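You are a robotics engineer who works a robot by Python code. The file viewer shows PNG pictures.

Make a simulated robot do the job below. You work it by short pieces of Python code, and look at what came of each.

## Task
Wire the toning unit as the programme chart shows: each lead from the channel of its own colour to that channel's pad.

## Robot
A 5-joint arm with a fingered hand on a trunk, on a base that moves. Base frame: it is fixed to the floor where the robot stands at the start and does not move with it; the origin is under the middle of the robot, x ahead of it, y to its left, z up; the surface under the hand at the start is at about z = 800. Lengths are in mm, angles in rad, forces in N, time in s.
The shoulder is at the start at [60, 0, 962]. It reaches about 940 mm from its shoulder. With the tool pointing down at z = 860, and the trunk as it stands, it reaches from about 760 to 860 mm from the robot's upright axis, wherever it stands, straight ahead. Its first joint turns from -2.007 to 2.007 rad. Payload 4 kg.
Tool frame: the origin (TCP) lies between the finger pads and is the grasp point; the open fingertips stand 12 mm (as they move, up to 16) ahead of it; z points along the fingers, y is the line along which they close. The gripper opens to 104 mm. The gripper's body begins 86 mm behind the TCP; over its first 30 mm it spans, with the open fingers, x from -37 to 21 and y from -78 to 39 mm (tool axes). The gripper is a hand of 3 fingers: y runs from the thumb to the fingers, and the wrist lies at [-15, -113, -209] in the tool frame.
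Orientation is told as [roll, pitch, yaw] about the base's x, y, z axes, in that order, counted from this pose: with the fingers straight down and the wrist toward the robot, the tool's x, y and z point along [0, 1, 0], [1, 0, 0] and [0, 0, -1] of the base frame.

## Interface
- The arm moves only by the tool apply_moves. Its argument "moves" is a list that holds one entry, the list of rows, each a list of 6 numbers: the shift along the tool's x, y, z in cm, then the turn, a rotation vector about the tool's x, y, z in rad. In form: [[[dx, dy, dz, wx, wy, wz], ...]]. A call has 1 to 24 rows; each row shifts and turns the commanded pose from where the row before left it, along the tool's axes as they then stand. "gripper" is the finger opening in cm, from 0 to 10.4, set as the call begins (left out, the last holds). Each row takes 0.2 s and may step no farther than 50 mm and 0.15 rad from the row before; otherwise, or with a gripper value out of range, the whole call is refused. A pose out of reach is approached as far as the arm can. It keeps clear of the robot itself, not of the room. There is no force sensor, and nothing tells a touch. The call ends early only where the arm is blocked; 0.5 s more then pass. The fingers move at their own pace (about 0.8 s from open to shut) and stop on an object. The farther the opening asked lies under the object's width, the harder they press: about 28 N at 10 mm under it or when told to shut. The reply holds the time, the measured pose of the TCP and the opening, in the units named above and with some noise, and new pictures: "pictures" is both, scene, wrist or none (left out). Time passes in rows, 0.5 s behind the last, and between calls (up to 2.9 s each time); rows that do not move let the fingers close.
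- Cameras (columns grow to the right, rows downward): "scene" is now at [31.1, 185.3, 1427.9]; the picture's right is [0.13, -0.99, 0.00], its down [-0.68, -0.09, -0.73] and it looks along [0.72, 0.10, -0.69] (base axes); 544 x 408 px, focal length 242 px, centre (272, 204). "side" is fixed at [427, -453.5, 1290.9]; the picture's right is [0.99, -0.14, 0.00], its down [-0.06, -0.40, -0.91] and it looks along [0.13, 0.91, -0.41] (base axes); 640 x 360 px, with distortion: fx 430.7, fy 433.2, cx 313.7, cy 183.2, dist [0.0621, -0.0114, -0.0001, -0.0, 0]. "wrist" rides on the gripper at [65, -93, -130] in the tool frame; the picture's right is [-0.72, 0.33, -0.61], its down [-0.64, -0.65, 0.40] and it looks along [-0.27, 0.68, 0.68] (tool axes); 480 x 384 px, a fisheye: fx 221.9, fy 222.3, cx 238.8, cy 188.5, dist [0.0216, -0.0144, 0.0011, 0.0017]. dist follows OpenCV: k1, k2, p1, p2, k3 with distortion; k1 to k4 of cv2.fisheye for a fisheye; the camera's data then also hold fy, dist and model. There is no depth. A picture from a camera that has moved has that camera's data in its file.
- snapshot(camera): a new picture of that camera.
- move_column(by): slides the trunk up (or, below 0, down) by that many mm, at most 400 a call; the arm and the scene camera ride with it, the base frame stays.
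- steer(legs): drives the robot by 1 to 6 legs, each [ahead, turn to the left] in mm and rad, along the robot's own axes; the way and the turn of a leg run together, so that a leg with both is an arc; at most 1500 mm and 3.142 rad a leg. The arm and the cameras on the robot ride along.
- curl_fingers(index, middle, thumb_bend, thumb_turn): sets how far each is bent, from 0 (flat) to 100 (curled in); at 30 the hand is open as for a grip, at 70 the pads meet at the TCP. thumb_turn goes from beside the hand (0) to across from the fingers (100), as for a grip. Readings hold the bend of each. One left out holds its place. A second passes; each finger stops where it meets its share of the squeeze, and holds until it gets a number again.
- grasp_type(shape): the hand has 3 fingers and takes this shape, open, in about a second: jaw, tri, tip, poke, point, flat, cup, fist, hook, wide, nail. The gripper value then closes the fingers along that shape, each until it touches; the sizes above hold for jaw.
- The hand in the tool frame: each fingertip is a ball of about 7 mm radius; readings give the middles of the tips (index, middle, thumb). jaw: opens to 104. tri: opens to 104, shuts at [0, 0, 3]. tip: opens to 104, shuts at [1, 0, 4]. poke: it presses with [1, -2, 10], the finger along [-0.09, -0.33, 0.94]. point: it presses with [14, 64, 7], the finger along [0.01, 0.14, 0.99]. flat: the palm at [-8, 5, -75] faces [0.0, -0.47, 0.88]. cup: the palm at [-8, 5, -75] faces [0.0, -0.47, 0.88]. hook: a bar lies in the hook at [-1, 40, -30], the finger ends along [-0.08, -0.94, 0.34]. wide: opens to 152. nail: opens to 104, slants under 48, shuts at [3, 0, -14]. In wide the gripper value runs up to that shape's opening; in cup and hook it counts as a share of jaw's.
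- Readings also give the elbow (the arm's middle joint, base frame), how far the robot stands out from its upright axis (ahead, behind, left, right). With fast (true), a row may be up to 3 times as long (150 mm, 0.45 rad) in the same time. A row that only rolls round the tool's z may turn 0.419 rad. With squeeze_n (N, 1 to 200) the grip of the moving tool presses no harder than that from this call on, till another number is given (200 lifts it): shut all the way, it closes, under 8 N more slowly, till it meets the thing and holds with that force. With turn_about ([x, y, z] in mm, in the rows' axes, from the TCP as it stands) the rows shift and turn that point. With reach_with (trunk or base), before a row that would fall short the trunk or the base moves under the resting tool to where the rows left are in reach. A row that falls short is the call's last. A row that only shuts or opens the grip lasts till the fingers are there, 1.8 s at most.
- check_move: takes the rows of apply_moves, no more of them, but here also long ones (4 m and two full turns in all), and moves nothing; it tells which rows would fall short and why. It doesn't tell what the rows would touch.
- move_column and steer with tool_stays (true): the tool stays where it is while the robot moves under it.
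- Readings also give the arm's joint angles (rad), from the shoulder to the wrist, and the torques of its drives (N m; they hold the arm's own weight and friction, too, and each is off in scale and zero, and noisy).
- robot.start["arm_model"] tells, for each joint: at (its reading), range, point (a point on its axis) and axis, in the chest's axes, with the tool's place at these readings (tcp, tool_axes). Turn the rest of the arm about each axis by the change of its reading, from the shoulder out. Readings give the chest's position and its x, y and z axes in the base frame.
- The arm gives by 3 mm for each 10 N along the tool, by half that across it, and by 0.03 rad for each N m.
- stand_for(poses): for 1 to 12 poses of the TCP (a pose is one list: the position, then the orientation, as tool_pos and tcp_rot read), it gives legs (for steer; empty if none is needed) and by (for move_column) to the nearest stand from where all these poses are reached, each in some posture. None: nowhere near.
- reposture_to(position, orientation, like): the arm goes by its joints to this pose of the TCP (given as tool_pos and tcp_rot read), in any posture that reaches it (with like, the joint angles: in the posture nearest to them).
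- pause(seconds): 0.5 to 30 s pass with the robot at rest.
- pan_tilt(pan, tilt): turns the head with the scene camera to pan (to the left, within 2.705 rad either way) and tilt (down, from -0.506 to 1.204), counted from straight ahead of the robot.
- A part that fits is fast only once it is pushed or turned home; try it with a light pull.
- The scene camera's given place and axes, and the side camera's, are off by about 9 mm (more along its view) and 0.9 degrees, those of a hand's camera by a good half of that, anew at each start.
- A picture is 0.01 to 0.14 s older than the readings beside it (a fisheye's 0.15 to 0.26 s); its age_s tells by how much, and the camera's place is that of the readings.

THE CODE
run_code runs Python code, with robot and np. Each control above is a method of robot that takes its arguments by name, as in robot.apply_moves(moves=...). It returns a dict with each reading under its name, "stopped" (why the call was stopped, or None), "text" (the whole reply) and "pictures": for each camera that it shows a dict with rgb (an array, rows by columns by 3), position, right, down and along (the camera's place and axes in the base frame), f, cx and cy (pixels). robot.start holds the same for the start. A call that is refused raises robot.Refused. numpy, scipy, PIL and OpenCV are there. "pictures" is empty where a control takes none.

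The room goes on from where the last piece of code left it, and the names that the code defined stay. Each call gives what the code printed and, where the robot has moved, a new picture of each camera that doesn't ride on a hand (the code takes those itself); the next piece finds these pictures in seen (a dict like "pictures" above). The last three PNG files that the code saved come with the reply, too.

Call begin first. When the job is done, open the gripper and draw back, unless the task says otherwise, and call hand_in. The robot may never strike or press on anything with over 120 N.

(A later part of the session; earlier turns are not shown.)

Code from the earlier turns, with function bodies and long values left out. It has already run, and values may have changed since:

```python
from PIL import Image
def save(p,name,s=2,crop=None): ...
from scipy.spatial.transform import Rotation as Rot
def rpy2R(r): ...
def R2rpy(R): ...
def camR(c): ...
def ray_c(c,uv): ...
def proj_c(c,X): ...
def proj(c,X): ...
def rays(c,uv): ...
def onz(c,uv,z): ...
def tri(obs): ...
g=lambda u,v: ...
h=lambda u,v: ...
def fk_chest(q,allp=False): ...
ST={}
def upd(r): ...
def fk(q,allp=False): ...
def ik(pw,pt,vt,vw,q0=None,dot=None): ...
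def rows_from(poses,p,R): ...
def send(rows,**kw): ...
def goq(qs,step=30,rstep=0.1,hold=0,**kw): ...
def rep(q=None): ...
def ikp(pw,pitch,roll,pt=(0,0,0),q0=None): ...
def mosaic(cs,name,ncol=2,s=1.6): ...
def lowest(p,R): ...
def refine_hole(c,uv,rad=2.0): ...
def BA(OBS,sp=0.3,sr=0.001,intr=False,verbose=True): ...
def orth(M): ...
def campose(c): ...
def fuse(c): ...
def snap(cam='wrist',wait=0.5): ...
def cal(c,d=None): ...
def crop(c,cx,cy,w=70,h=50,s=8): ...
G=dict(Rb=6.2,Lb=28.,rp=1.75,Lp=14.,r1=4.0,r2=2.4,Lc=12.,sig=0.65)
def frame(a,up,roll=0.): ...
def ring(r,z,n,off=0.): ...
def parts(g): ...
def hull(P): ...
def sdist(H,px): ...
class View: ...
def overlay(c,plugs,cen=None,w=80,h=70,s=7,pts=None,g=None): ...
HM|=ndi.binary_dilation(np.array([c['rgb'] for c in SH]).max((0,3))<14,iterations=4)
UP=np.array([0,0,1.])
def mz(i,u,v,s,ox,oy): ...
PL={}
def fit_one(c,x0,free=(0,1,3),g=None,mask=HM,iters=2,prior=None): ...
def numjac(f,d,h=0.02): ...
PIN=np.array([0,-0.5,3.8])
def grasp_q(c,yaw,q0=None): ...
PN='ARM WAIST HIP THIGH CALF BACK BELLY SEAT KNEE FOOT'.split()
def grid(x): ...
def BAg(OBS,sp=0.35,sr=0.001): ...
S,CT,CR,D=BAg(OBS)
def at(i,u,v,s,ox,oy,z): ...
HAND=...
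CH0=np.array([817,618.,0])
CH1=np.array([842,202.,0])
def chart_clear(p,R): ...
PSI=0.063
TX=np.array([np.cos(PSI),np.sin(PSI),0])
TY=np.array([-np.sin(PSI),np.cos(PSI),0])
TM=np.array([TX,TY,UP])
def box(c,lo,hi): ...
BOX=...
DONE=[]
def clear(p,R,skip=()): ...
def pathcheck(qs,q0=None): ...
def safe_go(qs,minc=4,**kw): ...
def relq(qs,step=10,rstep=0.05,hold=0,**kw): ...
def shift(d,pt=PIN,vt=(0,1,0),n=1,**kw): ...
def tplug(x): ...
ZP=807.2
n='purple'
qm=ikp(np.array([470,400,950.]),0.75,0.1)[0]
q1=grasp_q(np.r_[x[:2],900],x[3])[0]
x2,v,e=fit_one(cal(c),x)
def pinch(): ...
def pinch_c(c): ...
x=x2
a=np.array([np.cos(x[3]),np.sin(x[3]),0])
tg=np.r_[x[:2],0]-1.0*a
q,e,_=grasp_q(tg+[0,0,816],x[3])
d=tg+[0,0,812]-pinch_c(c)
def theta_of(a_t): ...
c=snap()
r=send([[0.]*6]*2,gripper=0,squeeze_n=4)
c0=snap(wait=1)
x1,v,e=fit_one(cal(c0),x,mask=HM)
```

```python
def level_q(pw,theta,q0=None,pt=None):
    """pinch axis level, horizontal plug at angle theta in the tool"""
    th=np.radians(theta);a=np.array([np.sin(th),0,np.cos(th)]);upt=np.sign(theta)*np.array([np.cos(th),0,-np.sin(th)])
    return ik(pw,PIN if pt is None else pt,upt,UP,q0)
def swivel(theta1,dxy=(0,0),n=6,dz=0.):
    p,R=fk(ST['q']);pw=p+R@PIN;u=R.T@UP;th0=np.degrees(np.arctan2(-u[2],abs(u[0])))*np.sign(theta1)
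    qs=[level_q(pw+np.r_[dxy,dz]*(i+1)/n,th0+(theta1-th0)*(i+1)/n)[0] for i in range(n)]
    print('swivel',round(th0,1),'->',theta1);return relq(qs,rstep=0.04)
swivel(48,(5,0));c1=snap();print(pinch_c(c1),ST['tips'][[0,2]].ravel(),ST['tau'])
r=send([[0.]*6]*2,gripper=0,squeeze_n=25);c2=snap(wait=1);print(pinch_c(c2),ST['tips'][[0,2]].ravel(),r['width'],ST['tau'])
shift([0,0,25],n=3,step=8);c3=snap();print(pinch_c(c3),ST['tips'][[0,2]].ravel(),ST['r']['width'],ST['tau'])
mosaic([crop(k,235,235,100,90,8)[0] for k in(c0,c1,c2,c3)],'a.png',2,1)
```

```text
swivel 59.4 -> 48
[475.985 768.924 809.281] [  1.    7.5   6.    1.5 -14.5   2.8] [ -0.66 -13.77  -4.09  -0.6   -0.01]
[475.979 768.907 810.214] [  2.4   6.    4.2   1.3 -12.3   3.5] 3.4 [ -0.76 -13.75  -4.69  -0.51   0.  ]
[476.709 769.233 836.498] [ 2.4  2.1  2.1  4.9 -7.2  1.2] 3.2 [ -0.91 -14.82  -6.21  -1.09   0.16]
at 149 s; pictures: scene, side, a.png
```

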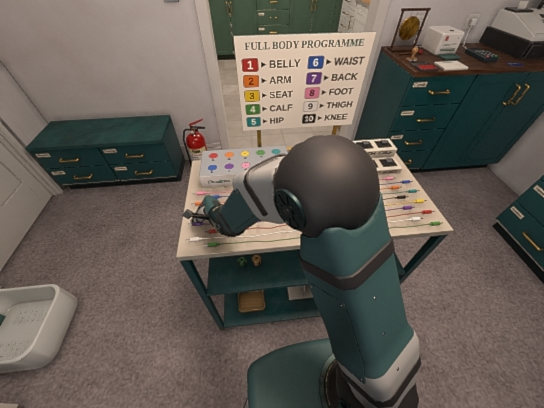

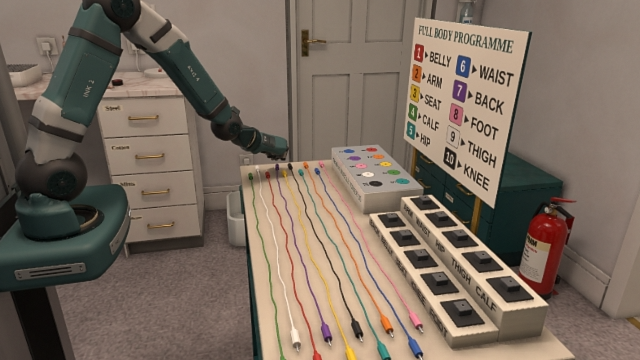

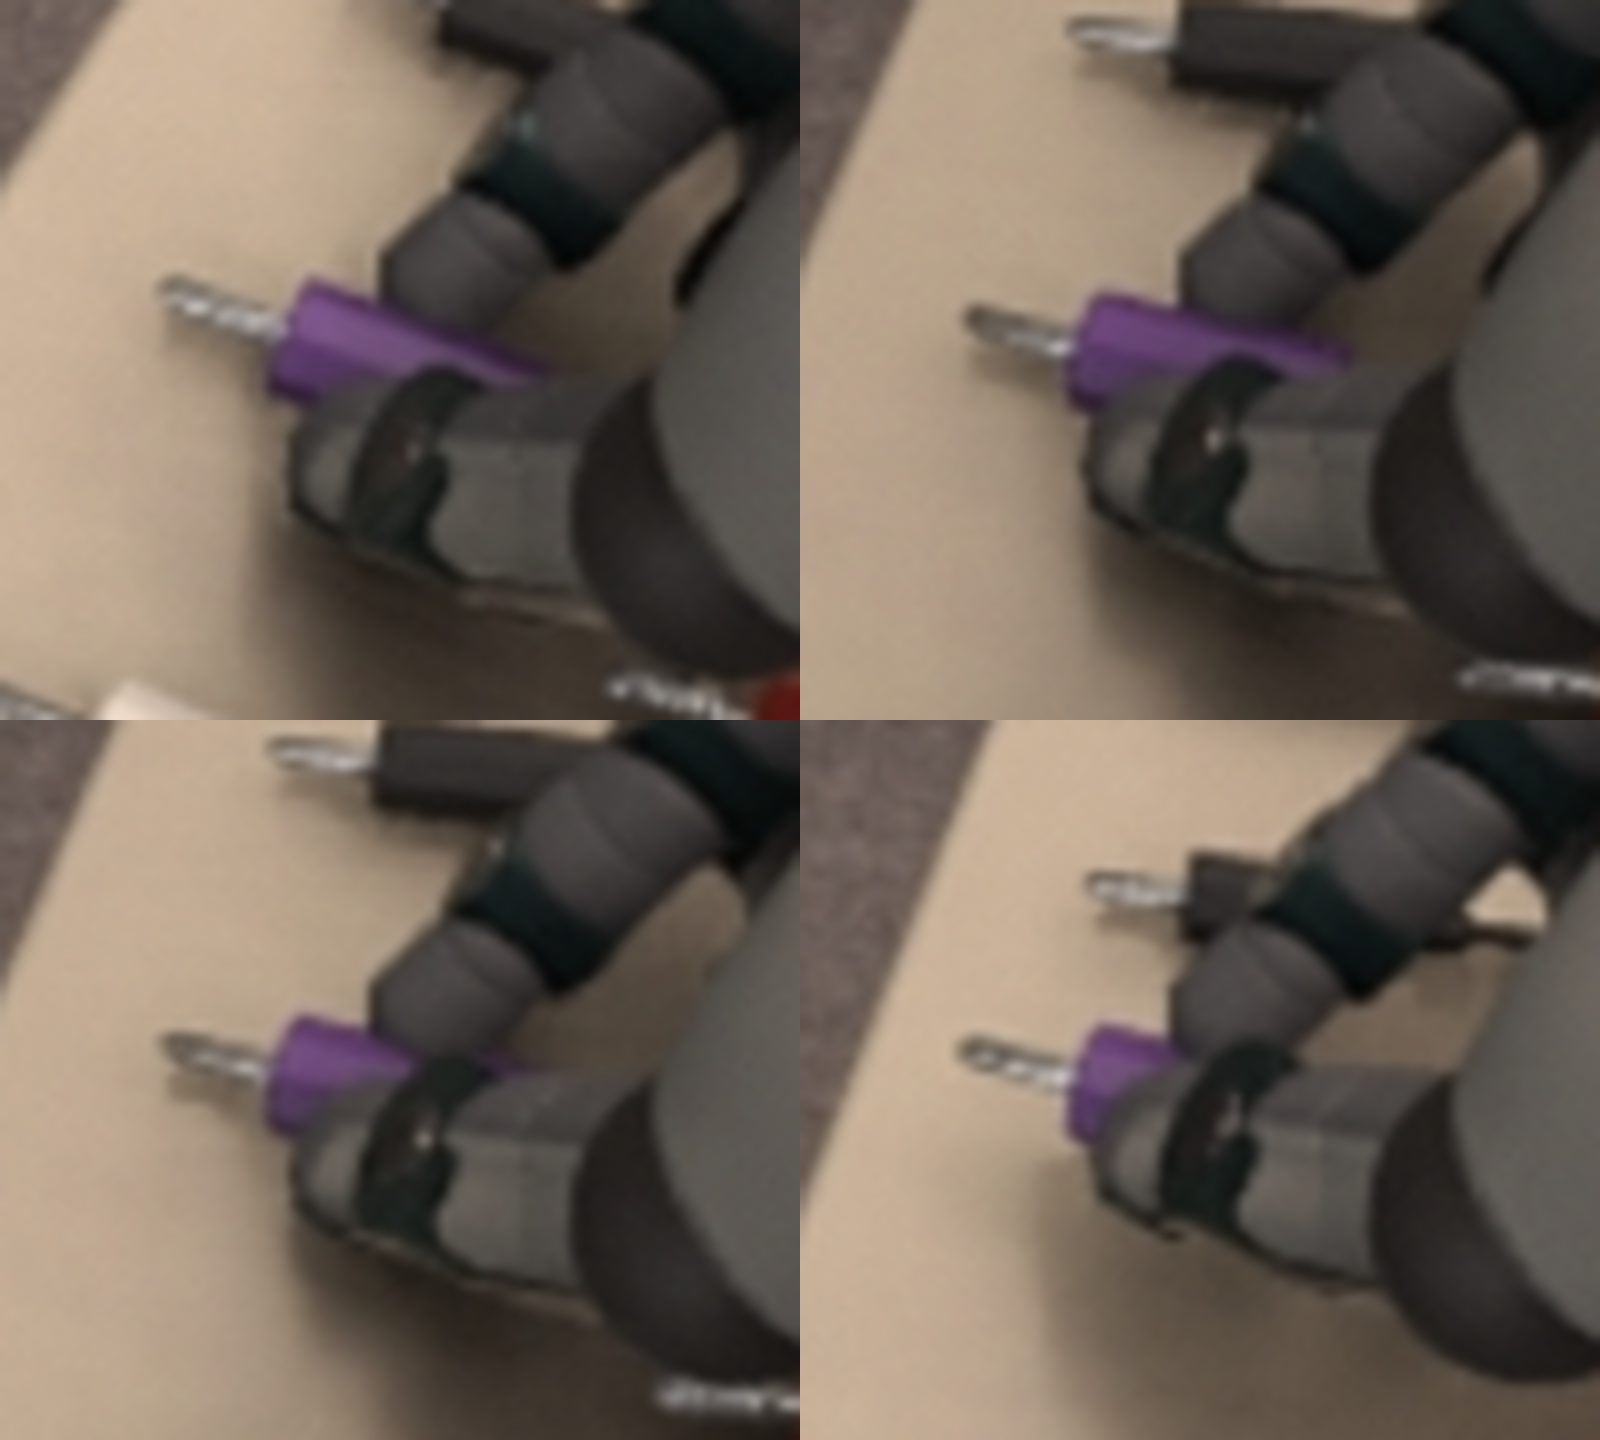

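```python
c4=snap();print(ST['tips'][[0,2]].ravel(),ST['r']['width'],ST['r']['bend'])
shift([0,0,-20],n=3,step=8);c5=snap();print(pinch_c(c5),ST['tips'][[0,2]].ravel(),ST['tau'])
mosaic([crop(k,235,235,100,90,8)[0] for k in(c4,c5)],'a.png',2,1)
```

```text
[ 2.6  3.5  4.5  1.  -6.6  3.5] 0.0 [69.0, 93.0, 70.0, 100.0]
[478.267 766.435 819.126] [ 2.2  1.8  4.3 -3.2 -4.9  1.6] [-2.6  -9.28 -1.92  0.84 -0.17]
at 152 s; pictures: scene, side, a.png
```

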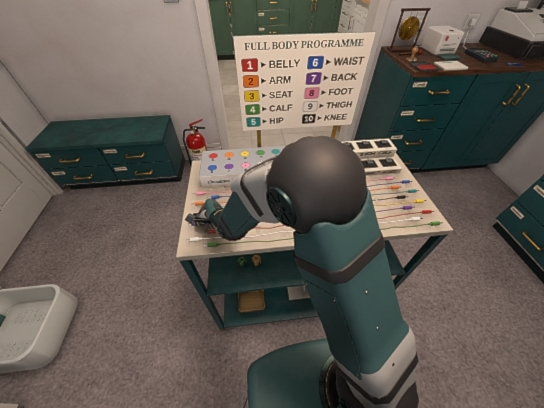

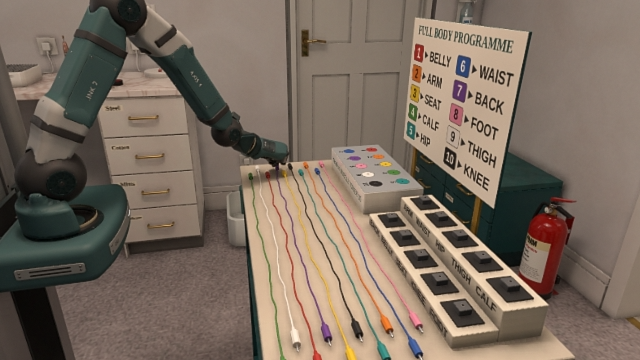

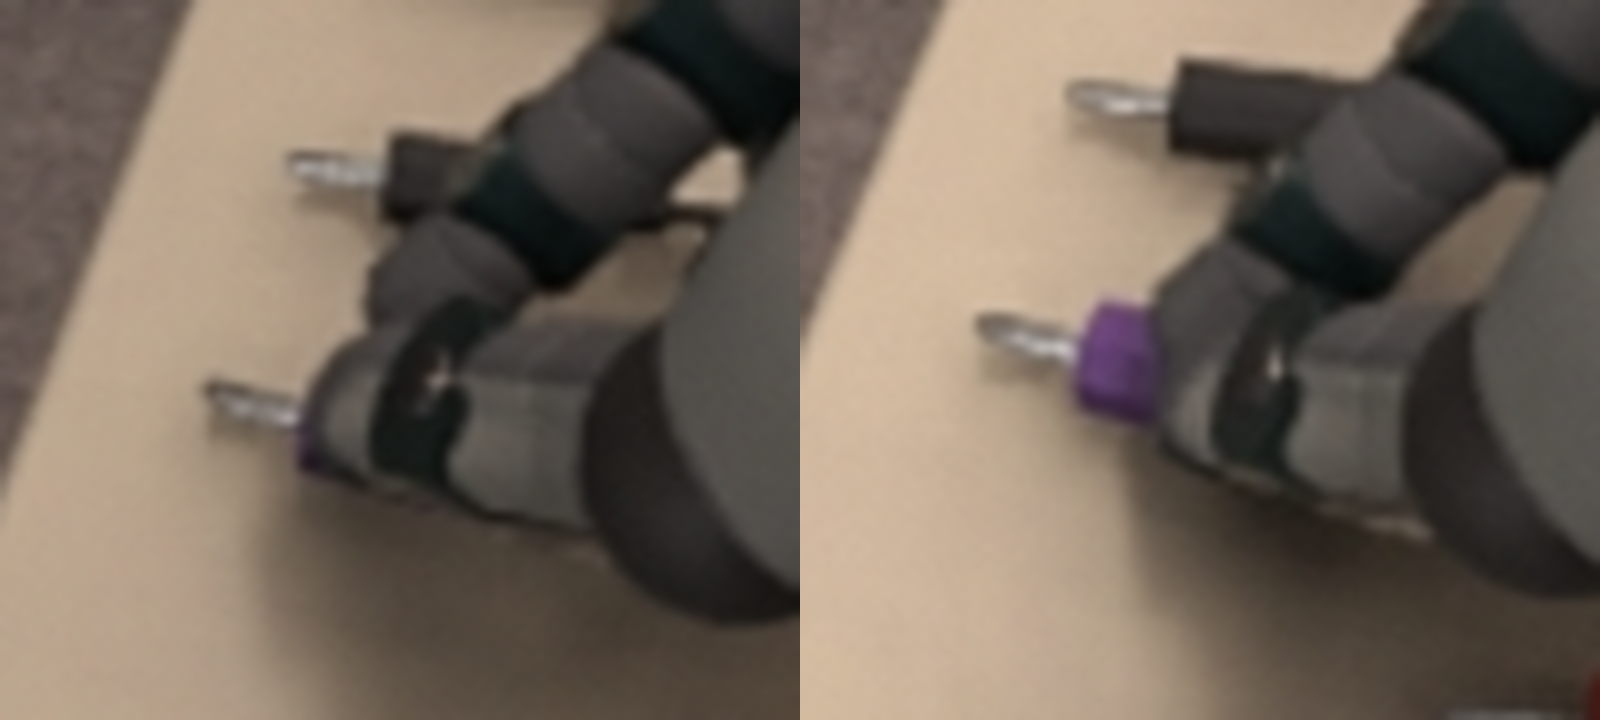

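```python
shift([0,0,45],n=3,step=10);send([[0.]*6]*3,gripper=3.0,squeeze_n=5);c6=snap()
x=PL['purple','L']['x'].copy();x[0]+=3;x[3]=1.5
x2,v,e=fit_one(cal(c6),x);print(x2,e);PL['purple','L']['x']=x2
im0=overlay(cal(c6),[tplug(x2)],w=120,h=110,s=5)
safe_go([grasp_q(np.r_[x[:2],900],1.55)[0],ikp(np.array([480,600,950.]),0.7,0.3)[0],ikp(np.array([480,100,1020.]),0.7,0.0)[0],ik(np.array([540,-60,1060.]),[0,0,0],[1,0,0],[0.3,0.9,-0.3],np.array([0.74,0.43,1.35,0.6,-0.45]))[0]])
r=upd(robot.grasp_type(shape='nail'));print(r['fingertips'],r['width'],r['bend'])
L=[];L2=[]
for gp in (4.5,3.2,2.2,1.2,0):
    r=send([[0.]*6]*5,gripper=gp,squeeze_n=10);print(gp,r['width'],r['bend'],r['fingertips'])
    c1=snap('side');pts=[c1['p']+c1['R']@np.array(v) for v in[(0,0,0),(0,20,0),(0,-20,0),(0,0,-20),(0,0,-40)]]
    L.append(overlay(c1,[],cen=proj(c1,c1['p']+c1['R']@[0,0,-35])[0],w=110,h=110,s=5,pts=pts));L2.append(crop(snap(),250,230,110,110,5)[0])
print(c1['R'].T@(c1['position']-c1['p']))
mosaic(L+[im0],'a.png',3,1);mosaic(L2,'b.png',3,1)
```

```text
[477.265 767.232 807.2     1.491   0.      0.   ] (np.float64(1.651519646785527), np.float64(2.985025484356061))
[[-0.5, 55.2, 3.0], [-9.4, -3.6, -47.1], [0.1, -57.8, 1.4]] 93.4 [32.0, 93.0, 35.0, 98.0]
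4.5 43.7 [61.0, 93.0, 40.0, 100.0] [[1.0, 31.0, -14.2], [-9.4, -3.6, -47.1], [0.8, -30.3, -13.8]]
3.2 32.3 [70.0, 93.0, 50.0, 100.0] [[2.2, 22.8, -13.7], [-9.4, -3.6, -47.1], [1.2, -24.2, -14.3]]
2.2 21.4 [72.0, 93.0, 50.0, 100.0] [[2.1, 18.0, -14.0], [-9.4, -3.6, -47.1], [2.3, -18.1, -15.4]]
1.2 11.6 [73.0, 93.0, 50.0, 100.0] [[2.3, 13.5, -12.6], [-9.4, -3.6, -47.1], [1.8, -13.4, -15.3]]
0 0.1 [77.0, 97.0, 50.0, 100.0] [[4.5, 2.1, -14.0], [-7.3, -3.8, -54.1], [2.3, -6.2, -15.0]]
[-458.981   16.217  -98.177]
at 181 s; pictures: scene, side, a.png, b.png
```

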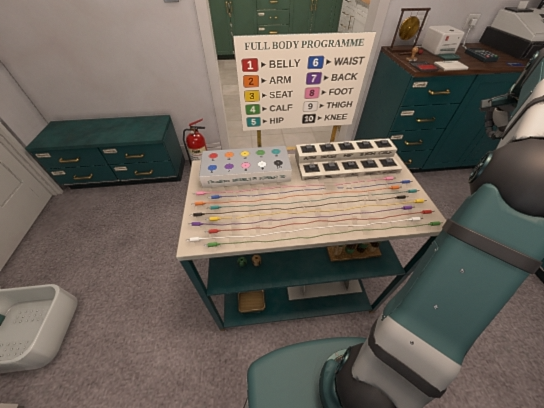

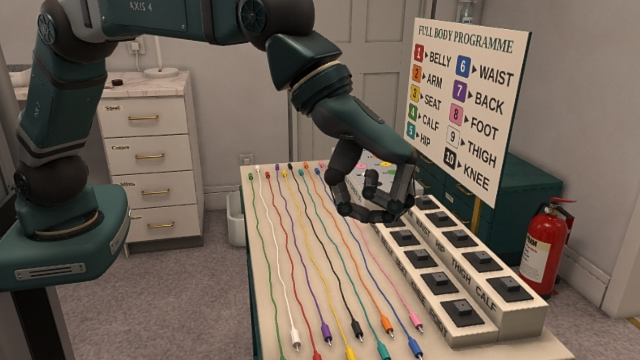

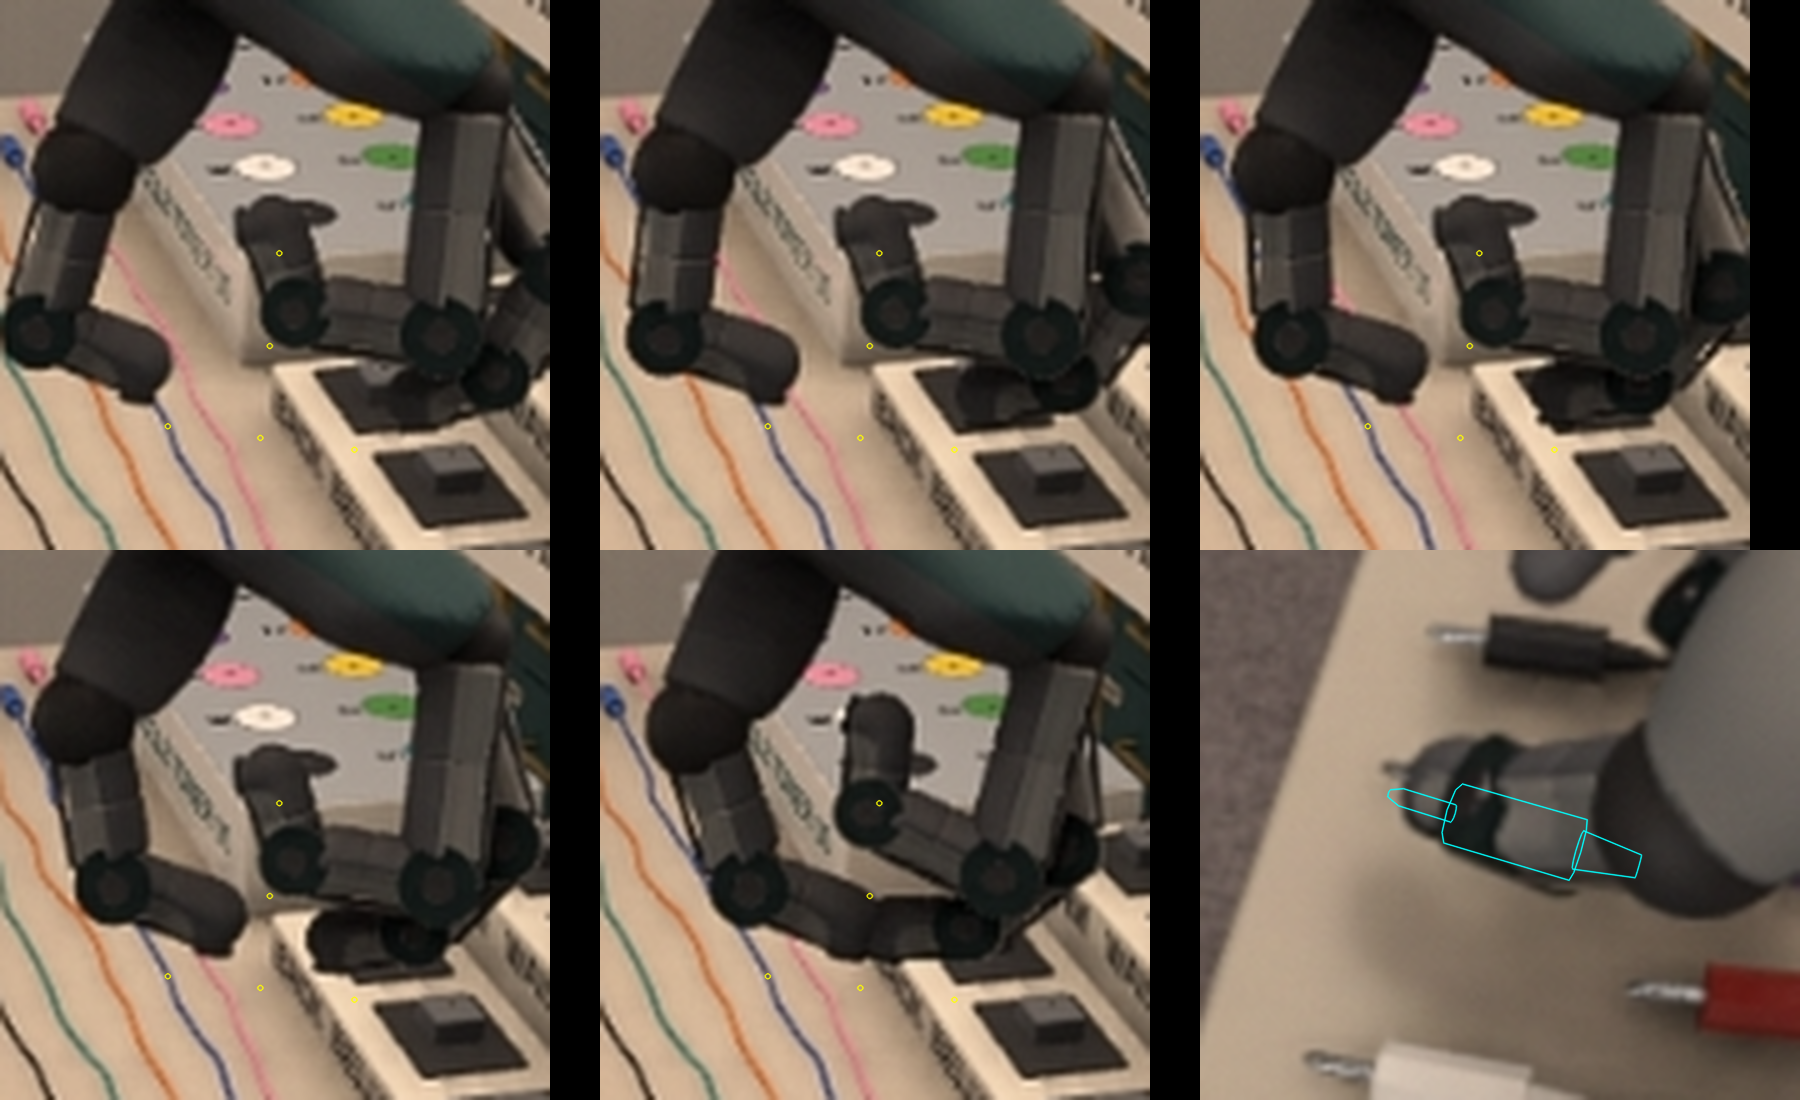

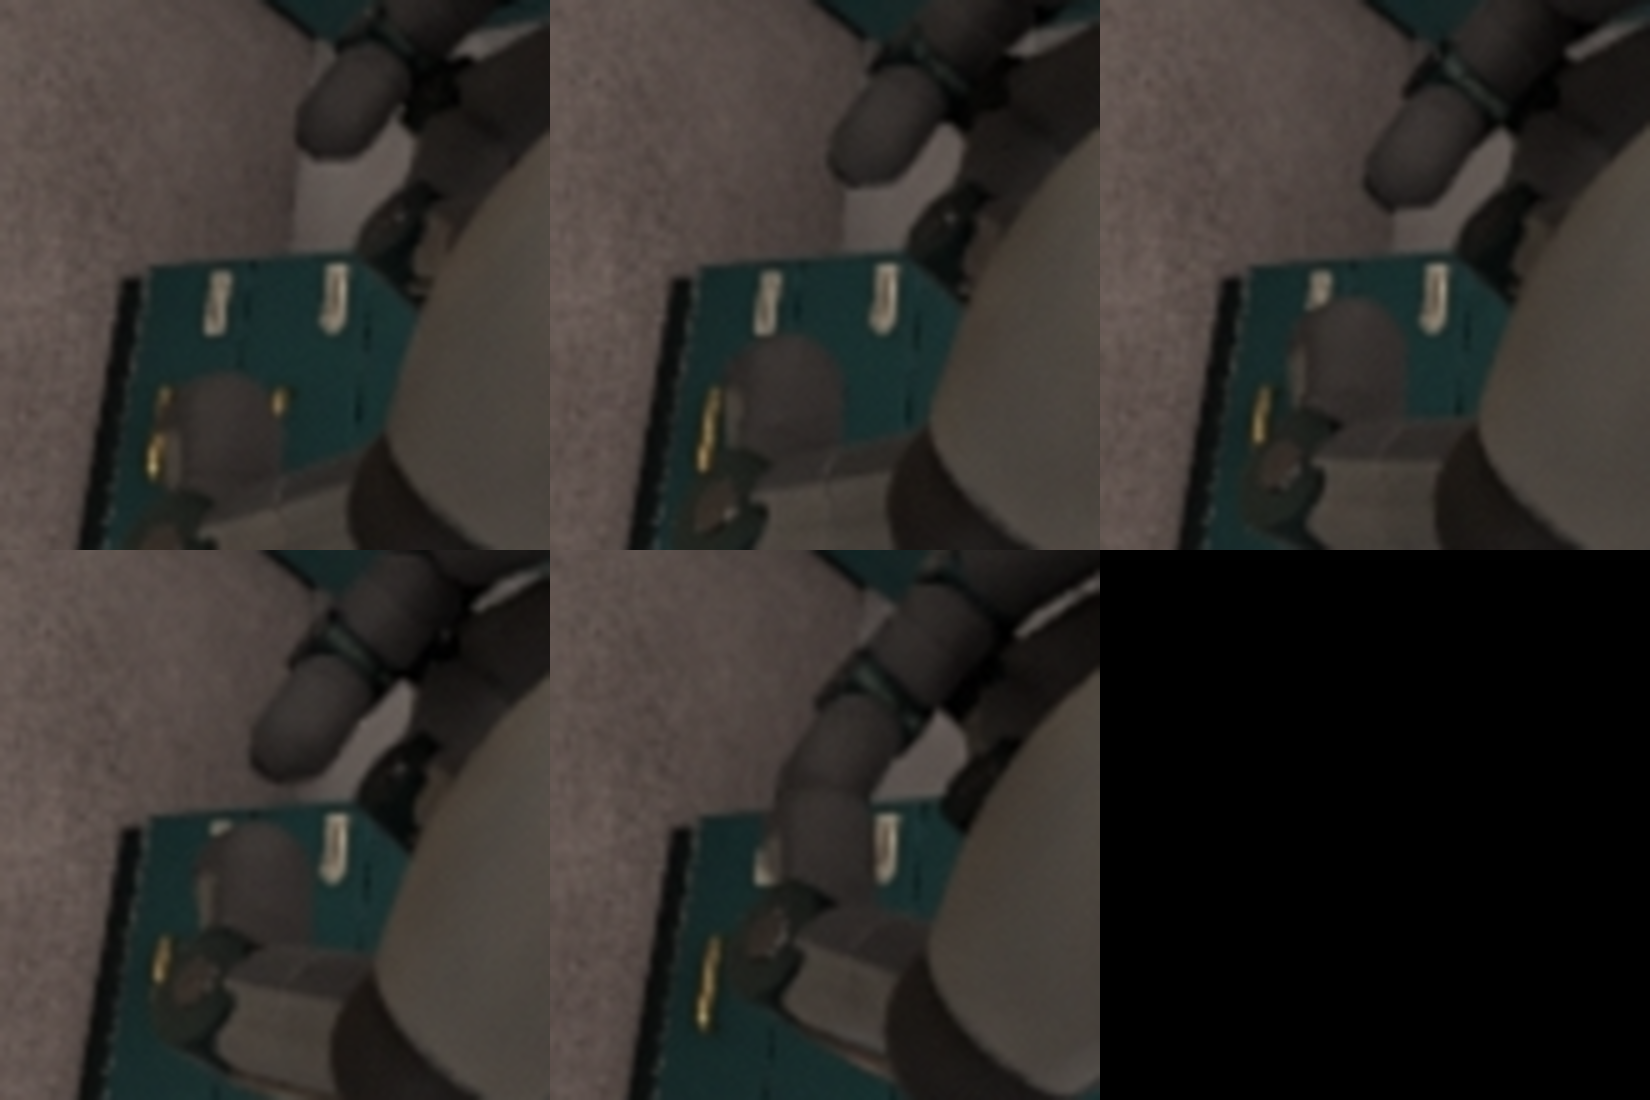

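```python
r=upd(robot.grasp_type(shape='tip'));send([[0.]*6]*3,gripper=2.6)
def avec(x): return np.array([np.cos(x[3]),np.sin(x[3]),0])
x=PL['purple','L']['x']
ql=grasp_q(np.r_[x[:2],835]-avec(x)*35,x[3])[0]
safe_go([ikp(np.array([480,100,1020.]),0.7,0.0)[0],ikp(np.array([480,600,950.]),0.7,0.3)[0],grasp_q(np.r_[x[:2],900]-avec(x)*35,x[3])[0],ql])
c=snap();x=x.copy();x[0]+=3
x2,v,e=fit_one(cal(c),x,free=(0,1,3,5),iters=3);print(x2,e)
Image.fromarray(overlay(cal(c),[tplug(x2)],w=120,h=110,s=8)).save('a.png')
```

```text
[484.016 770.18  807.2     1.514   0.     -0.775] (np.float64(4.112588827454842), np.float64(8.616873816476664))
at 192 s; pictures: scene, side, a.png
```

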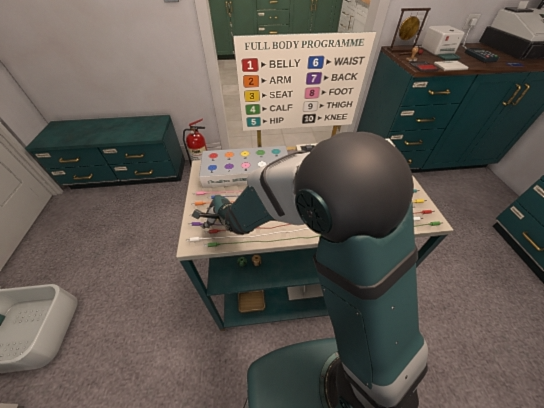

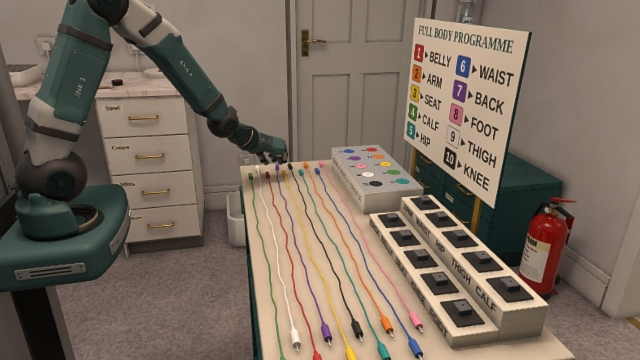

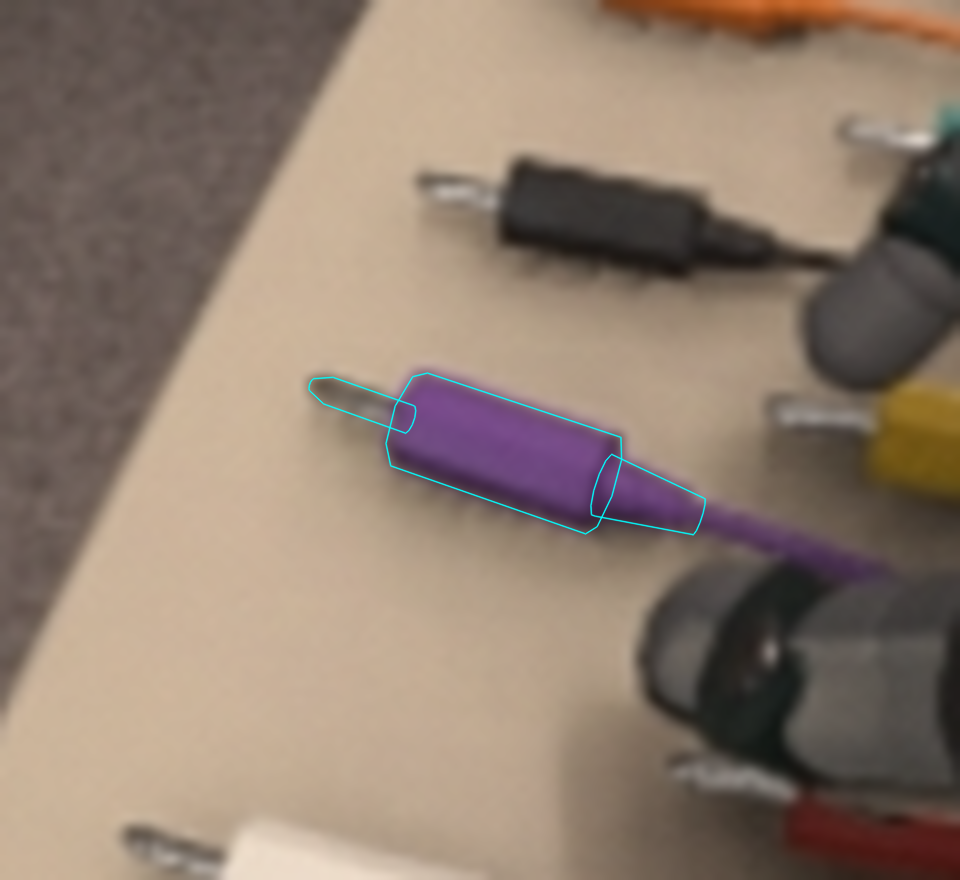

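```python
PV=np.array([0,1,0.03]);PV/=np.linalg.norm(PV)
def grasp_q(c,yaw,q0=None):
    a=np.array([np.cos(yaw),np.sin(yaw),0]);n=np.array([a[1],-a[0],0])
    if n[0]<0:n=-n
    if q0 is None: q0=np.array([-0.6*np.sign(a[1]),0.6,1.6,0,-0.8*np.sign(a[1])*-1])
    q,e=ik(c,PIN,PV,n,q0);p,R=fk(q);return q,e,R.T@a
def pinN(c): return c['p']+c['R']@PIN
def tau_avg(n=3):
    return np.mean([upd(robot.pause(seconds=0.5)) and ST['tau'] for i in range(n)],0)
x=x2.copy();x[5]=0;PL['purple','L']['x']=x
tg=np.r_[x[:2],0]-1.0*avec(x)
q,e,a=grasp_q(tg+[0,0,835],x[3]);print(theta_of(a));relq([q,grasp_q(tg+[0,0,817],x[3])[0]],gripper=2.4);c=snap();t0=tau_avg()
d=tg+[0,0,812.5]-pinN(c);shift(d);c=snap();print(pinN(c)-tg,c['tau']-t0,c['R']@PV)
d=tg+[0,0,807.5]-pinN(c);d[:2]*=0.6;shift(d);c=snap();print(pinN(c)-tg,tau_avg()-t0,c['R']@PV)
r=send([[0.]*6]*2,gripper=0,squeeze_n=5);c0=snap(wait=1);print(pinN(c0)-tg,ST['tips'][[0,2]].ravel(),r['width'],ST['tau']-t0)
shift([0,0,11],n=2,step=8);cs=[c,c0]
for w_ in(0.5,3,10,20):
    cs.append(snap(wait=w_));print(pinN(cs[-1])-tg,ST['tips'][[0,2]].ravel(),ST['r']['width'],ST['tau']-t0)
mosaic([crop(k,232,235,80,70,8)[0] for k in cs],'a.png',3,1)
```

```text
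48.392691404567756
[  0.339   0.754 812.961] [-0.037 -0.08  -0.143 -0.03   0.03 ] [ 0.998 -0.057 -0.001]
[ -0.929  -0.955 809.884] [-0.313  3.163  2.593  1.177 -0.243] [ 0.998 -0.058 -0.   ]
[  0.346  -1.149 808.308] [  1.1   9.6   4.2   2.3 -13.3   2.5] 10.0 [ 0.083  1.84   1.127  0.62  -0.13 ]
[ -0.284  -0.726 818.03 ] [ 1.3  7.   5.   0.5 -8.2  2.9] 0.1 [ 0.073  0.29  -0.373 -0.04  -0.09 ]
[ -0.285  -0.729 817.995] [ 2.6  4.6  3.7 -0.1 -6.1  2.7] 0.1 [ 0.263  0.01  -0.543 -0.01  -0.06 ]
[ -0.283  -0.726 817.998] [ 2.6  4.6  3.7 -0.1 -6.1  2.7] 0.1 [-0.127 -0.17  -0.243  0.03  -0.04 ]
[ -0.283  -0.726 817.998] [ 2.6  4.6  3.7 -0.1 -6.1  2.7] 0.1 [-0.527 -0.05   0.027 -0.03   0.01 ]
at 237 s; pictures: scene, side, a.png
```

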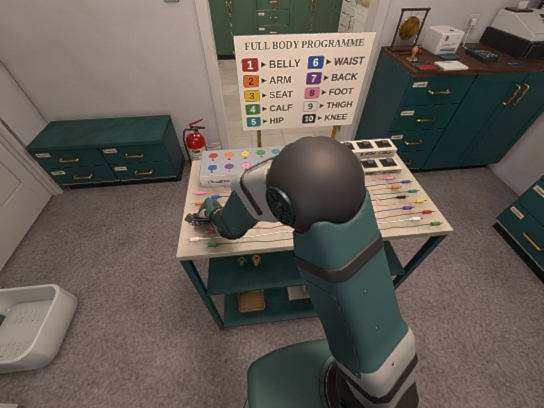

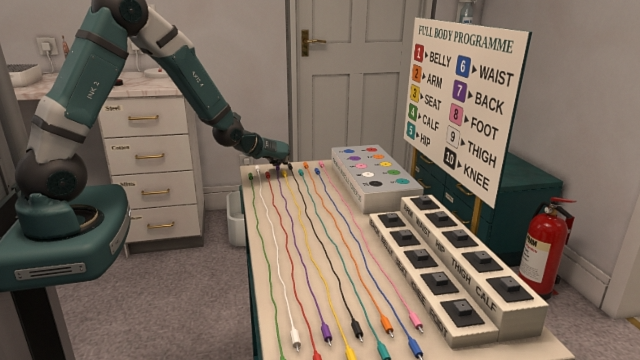

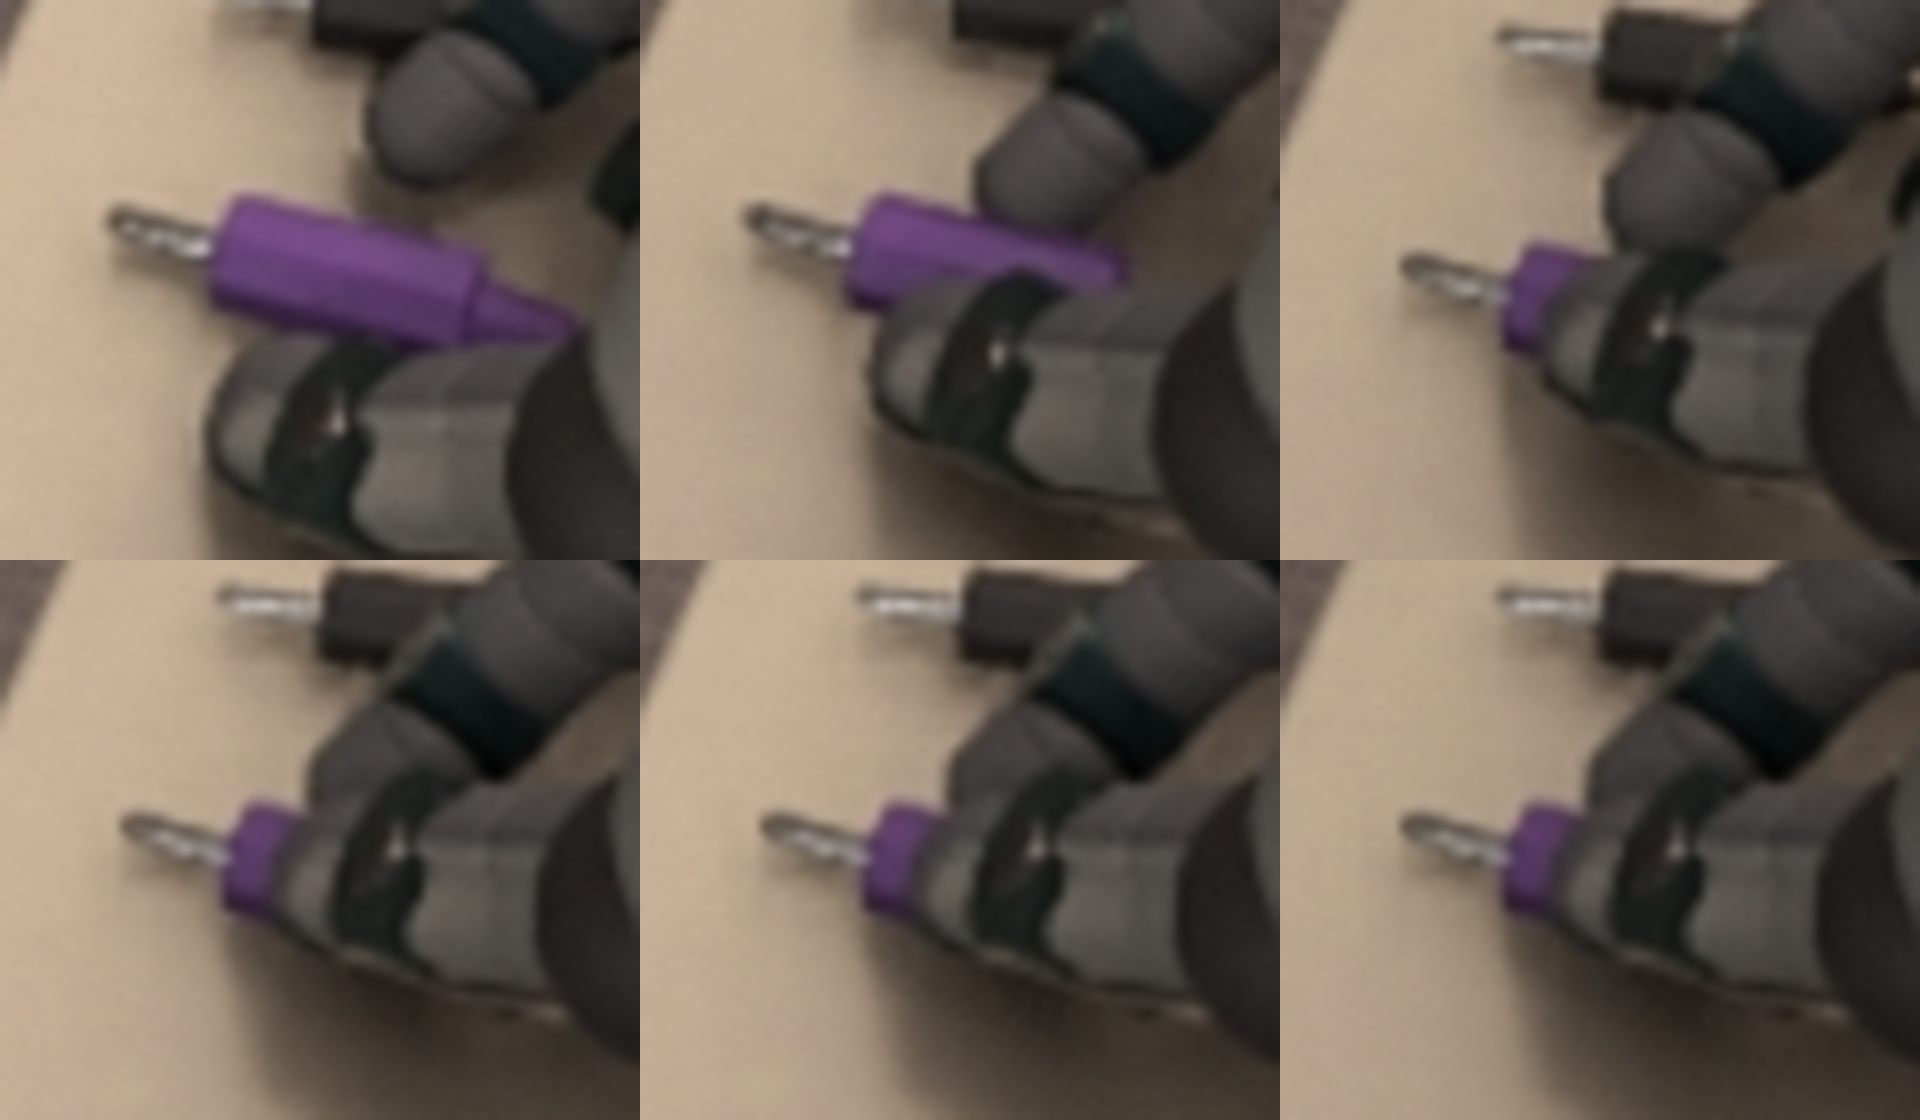

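```python
shift([0,0,50],n=3,step=15,gripper=2.4)
qs=[ikp(np.array([480,600,950.]),0.7,0.3)[0],ikp(np.array([480,100,1050.]),0.7,0.0)[0]]
sdc=seen['side'];pw=sdc['position']+sdc['along']*230
q,e=ik(pw,[0,0,0],[1,0,0],sdc['along'],np.array([1.0,0.5,1.0,0.6,-0.45]));print(q,e,pw,fk(q)[1])
q2,e2=ik(pw,[0,0,0],[0,0,1],[0.1,-1,0.0],np.array([1.0,0.5,1.0,-0.3,0]));print(q2,e2)
for qq in(q,q2):
    p,R=fk(qq);print(np.linalg.norm(p+HAND[:,:3]@R.T-sdc['position'],axis=1).min())
safe_go(qs+[q])
L=[]
for shp,gps in(('tip',(1.2,)),('jaw',(1.2,)),('nail',(1.2,)),('tri',(1.2,))):
    upd(robot.grasp_type(shape=shp))
    for gp in gps:
        r=send([[0.]*6]*6,gripper=gp,squeeze_n=10);print(shp,gp,r['width'],r['bend'],r['fingertips'])
        c1=snap('side');pts=[c1['p']+c1['R']@np.array(v) for v in[(0,0,0),(0,20,0),(0,-20,0),(0,0,-20),(0,0,-40)]]
        L.append(overlay(c1,[],cen=proj(c1,c1['p']+c1['R']@[0,0,-15])[0],w=200,h=150,s=4,pts=pts))
print(c1['R'].T@(c1['position']-c1['p']))
mosaic(L,'a.png',2,1)
```

```text
[ 1.031  0.857  0.215  1.286 -0.894] 77.77366840838765 [ 456.049 -245.235 1197.727] [[ 0.191  0.959 -0.211]
 [ 0.813 -0.275 -0.513]
 [-0.55  -0.073 -0.832]]
[ 1.042  0.494  1.497 -0.84  -0.938] 6.383683208771943e-13
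267.9988717967415
226.03013881073224
tip 1.2 9.3 [65.0, 93.0, 67.0, 100.0] [[0.2, 12.9, 3.7], [-8.9, -4.1, -47.4], [0.5, -14.1, 3.7]]
jaw 1.2 11.5 [66.0, 66.0, 66.0, 100.0] [[5.8, 12.7, 4.4], [-10.7, 13.0, 3.5], [-0.3, -14.5, 3.4]]
nail 1.2 12.4 [73.0, 93.0, 50.0, 100.0] [[3.0, 13.9, -14.2], [-8.9, -4.1, -46.7], [3.1, -14.0, -15.2]]
tri 1.2 10.9 [66.0, 65.0, 66.0, 100.0] [[9.8, 11.7, 4.0], [-8.3, 13.6, 5.3], [0.1, -13.6, 2.8]]
[-275.409   45.095   26.86 ]
at 266 s; pictures: scene, side, a.png
```

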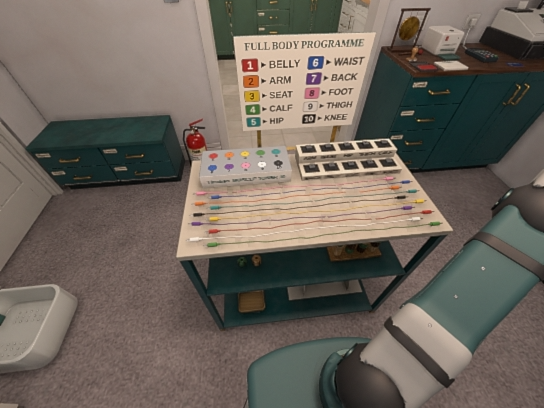

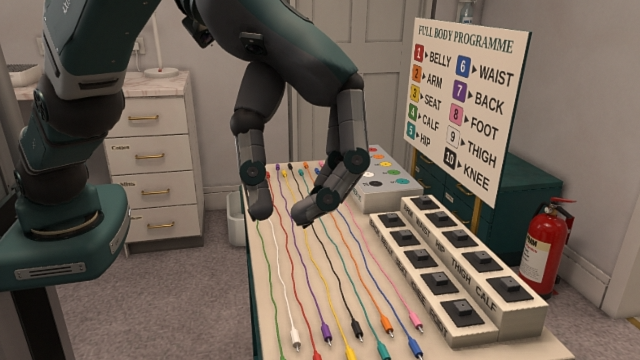

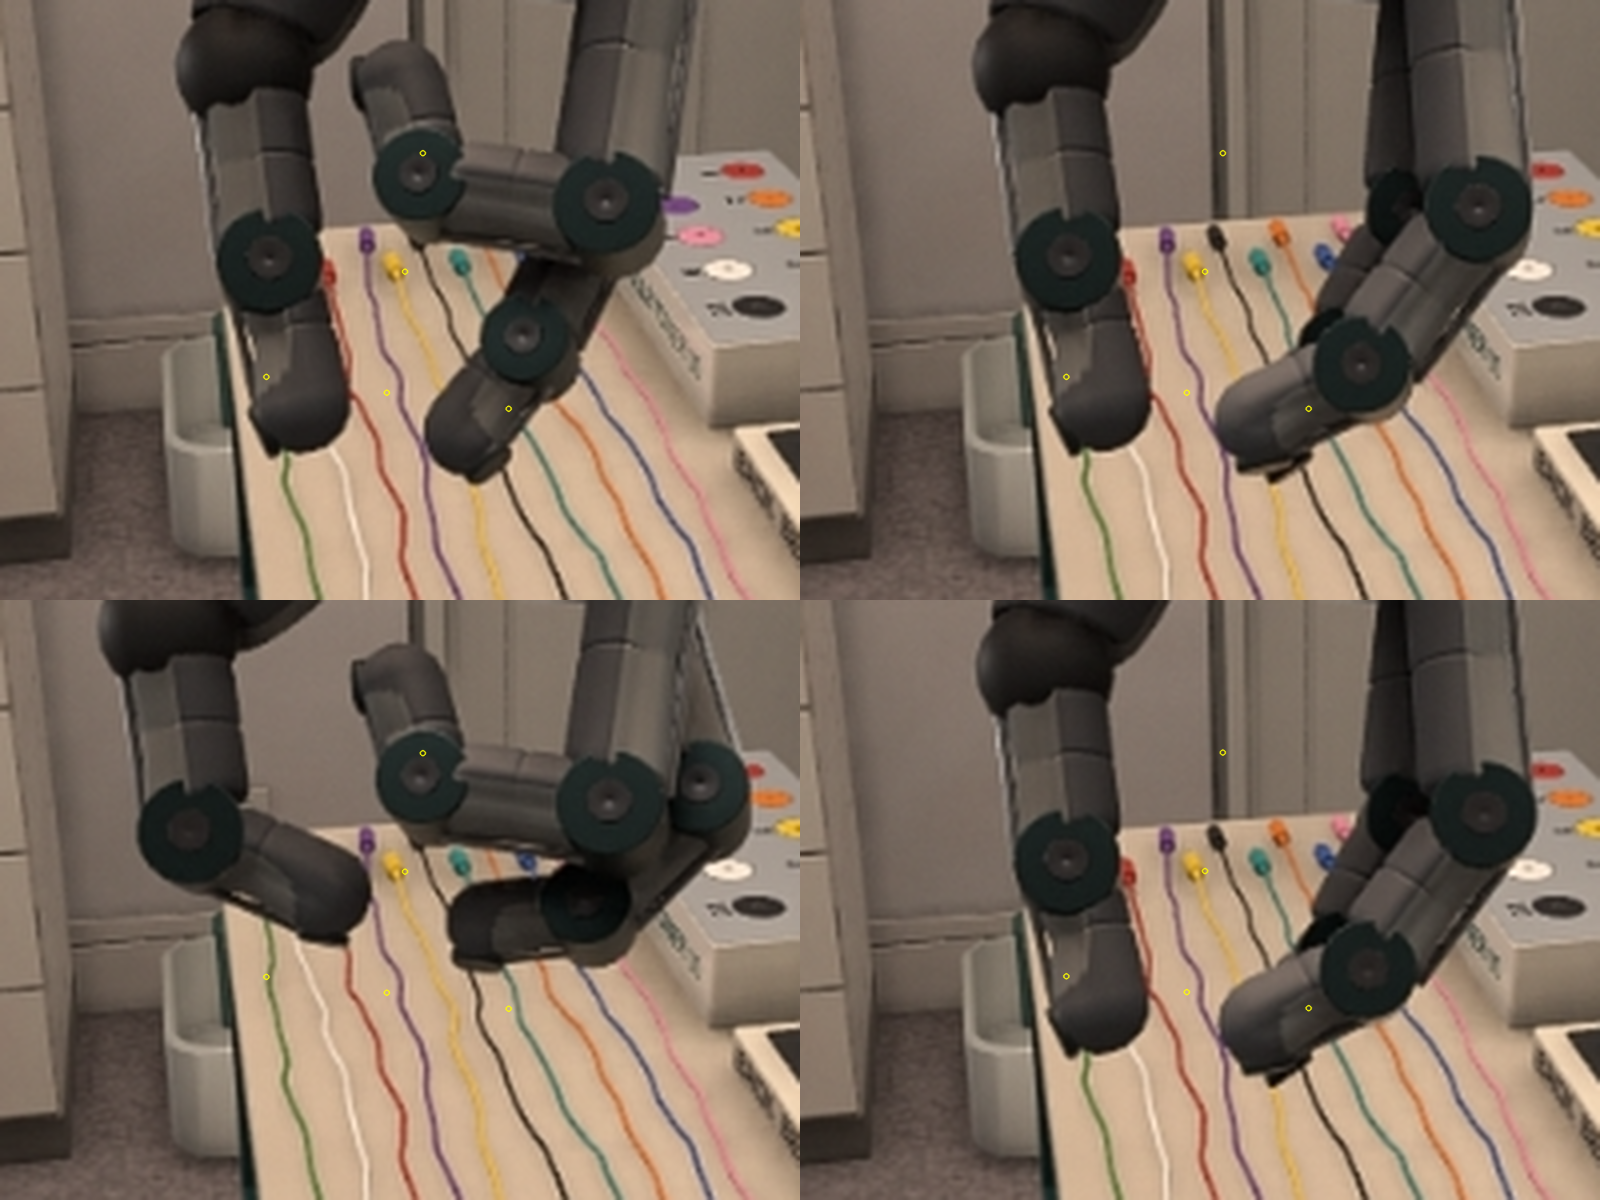

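```python
upd(robot.grasp_type(shape='nail'));send([[0.]*6]*4,gripper=2.2)
HAND_TIP=HAND.copy()
HAND=np.array([(2.5,18,-14,7),(2.5,-18,-15,8),(4,33,-19,7.5),(6,50,-42,8.5),(7,42,-60,9),(8,33,-78,12),(-12,32,-30,8.5),(-10,0,-32,8),(-9,-3,-47,7.5),(-13,33,-52,9),(-15,33,-78,12),(2,-40,-22,9),(0,-42,-52,13),(0,-28,-85,17),(-3,0,-105,26),(-10,-40,-112,28),(-15,-52,-130,40),(-15,-80,-165,48),(-15,-113,-209,48),(72,-101,-137,22)],float)
PIN=np.array([2.5,0,-14.5]);PV=np.array([0,1,0.0])
x=PL['green','L']['x']
ql=grasp_q(np.r_[x[:2],835]-avec(x)*35,x[3])[0]
safe_go([ikp(np.array([480,100,1050.]),0.7,0.0)[0],ikp(np.array([480,600,950.]),0.7,0.3)[0],grasp_q(np.r_[x[:2],900]-avec(x)*35,x[3])[0],ql])
c=snap();x2,v,e=fit_one(cal(c),x,mask=None);print(x2,e);PL['green','L']['x']=x=x2
im0=overlay(cal(c),[tplug(x2)],w=80,h=70,s=8)
tg=np.r_[x[:2],0]-1.0*avec(x)
q,e,a=grasp_q(tg+[0,0,835],x[3]);print(theta_of(a));relq([q,grasp_q(tg+[0,0,818],x[3])[0]]);c=snap();t0=tau_avg()
d=tg+[0,0,812.5]-pinN(c);shift(d);c=snap();print(pinN(c)-tg,c['tau']-t0,c['R']@PV)
d=tg+[0,0,808]-pinN(c);d[:2]*=0.6;shift(d);c=snap();print(pinN(c)-tg,tau_avg()-t0,c['R']@PV)
r=send([[0.]*6]*2,gripper=0,squeeze_n=5);c0=snap(wait=0.5);print(pinN(c0)-tg,ST['tips'][[0,2]].ravel(),r['width'],ST['tau']-t0)
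shift([0,0,12],n=2,step=8);cs=[c,c0]
for w_ in(0.5,3,10):
    cs.append(snap(wait=w_));print(pinN(cs[-1])-tg,ST['tips'][[0,2]].ravel(),ST['r']['width'],ST['tau']-t0)
mosaic([im0]+[crop(k,245,232,80,70,8)[0] for k in cs],'a.png',3,1)
```

```text
[404.016 709.304 807.2     1.631   0.      0.   ] (np.float64(3.5949321365354288), np.float64(9.353566441575474))
59.77249056844482
[ -0.238  -0.517 811.41 ] [-0.163 -0.527  0.027 -0.057  0.03 ] [0.998 0.06  0.002]
[  0.029   0.057 808.624] [-0.313  0.15   0.227  0.103 -0.023] [0.998 0.06  0.003]
[ -0.085  -0.127 808.784] [  3.8   9.2 -14.1   2.3 -13.4 -15. ] 7.4 [-0.253  0.403  0.447  0.183  0.03 ]
[ -0.683  -1.055 820.275] [  3.8   9.2 -14.1   1.6 -12.4 -14.8] 6.9 [-0.323  0.183 -0.323 -0.117  0.03 ]
[ -0.715  -1.049 820.287] [  3.8   9.2 -14.1   1.6 -12.4 -14.8] 6.9 [-0.153  0.163 -0.123  0.013  0.01 ]
[ -0.716  -1.05  820.286] [  3.8   9.2 -14.1   1.6 -12.4 -14.8] 6.9 [-0.323 -0.237  0.137 -0.027  0.03 ]
at 303 s; pictures: scene, side, a.png
```

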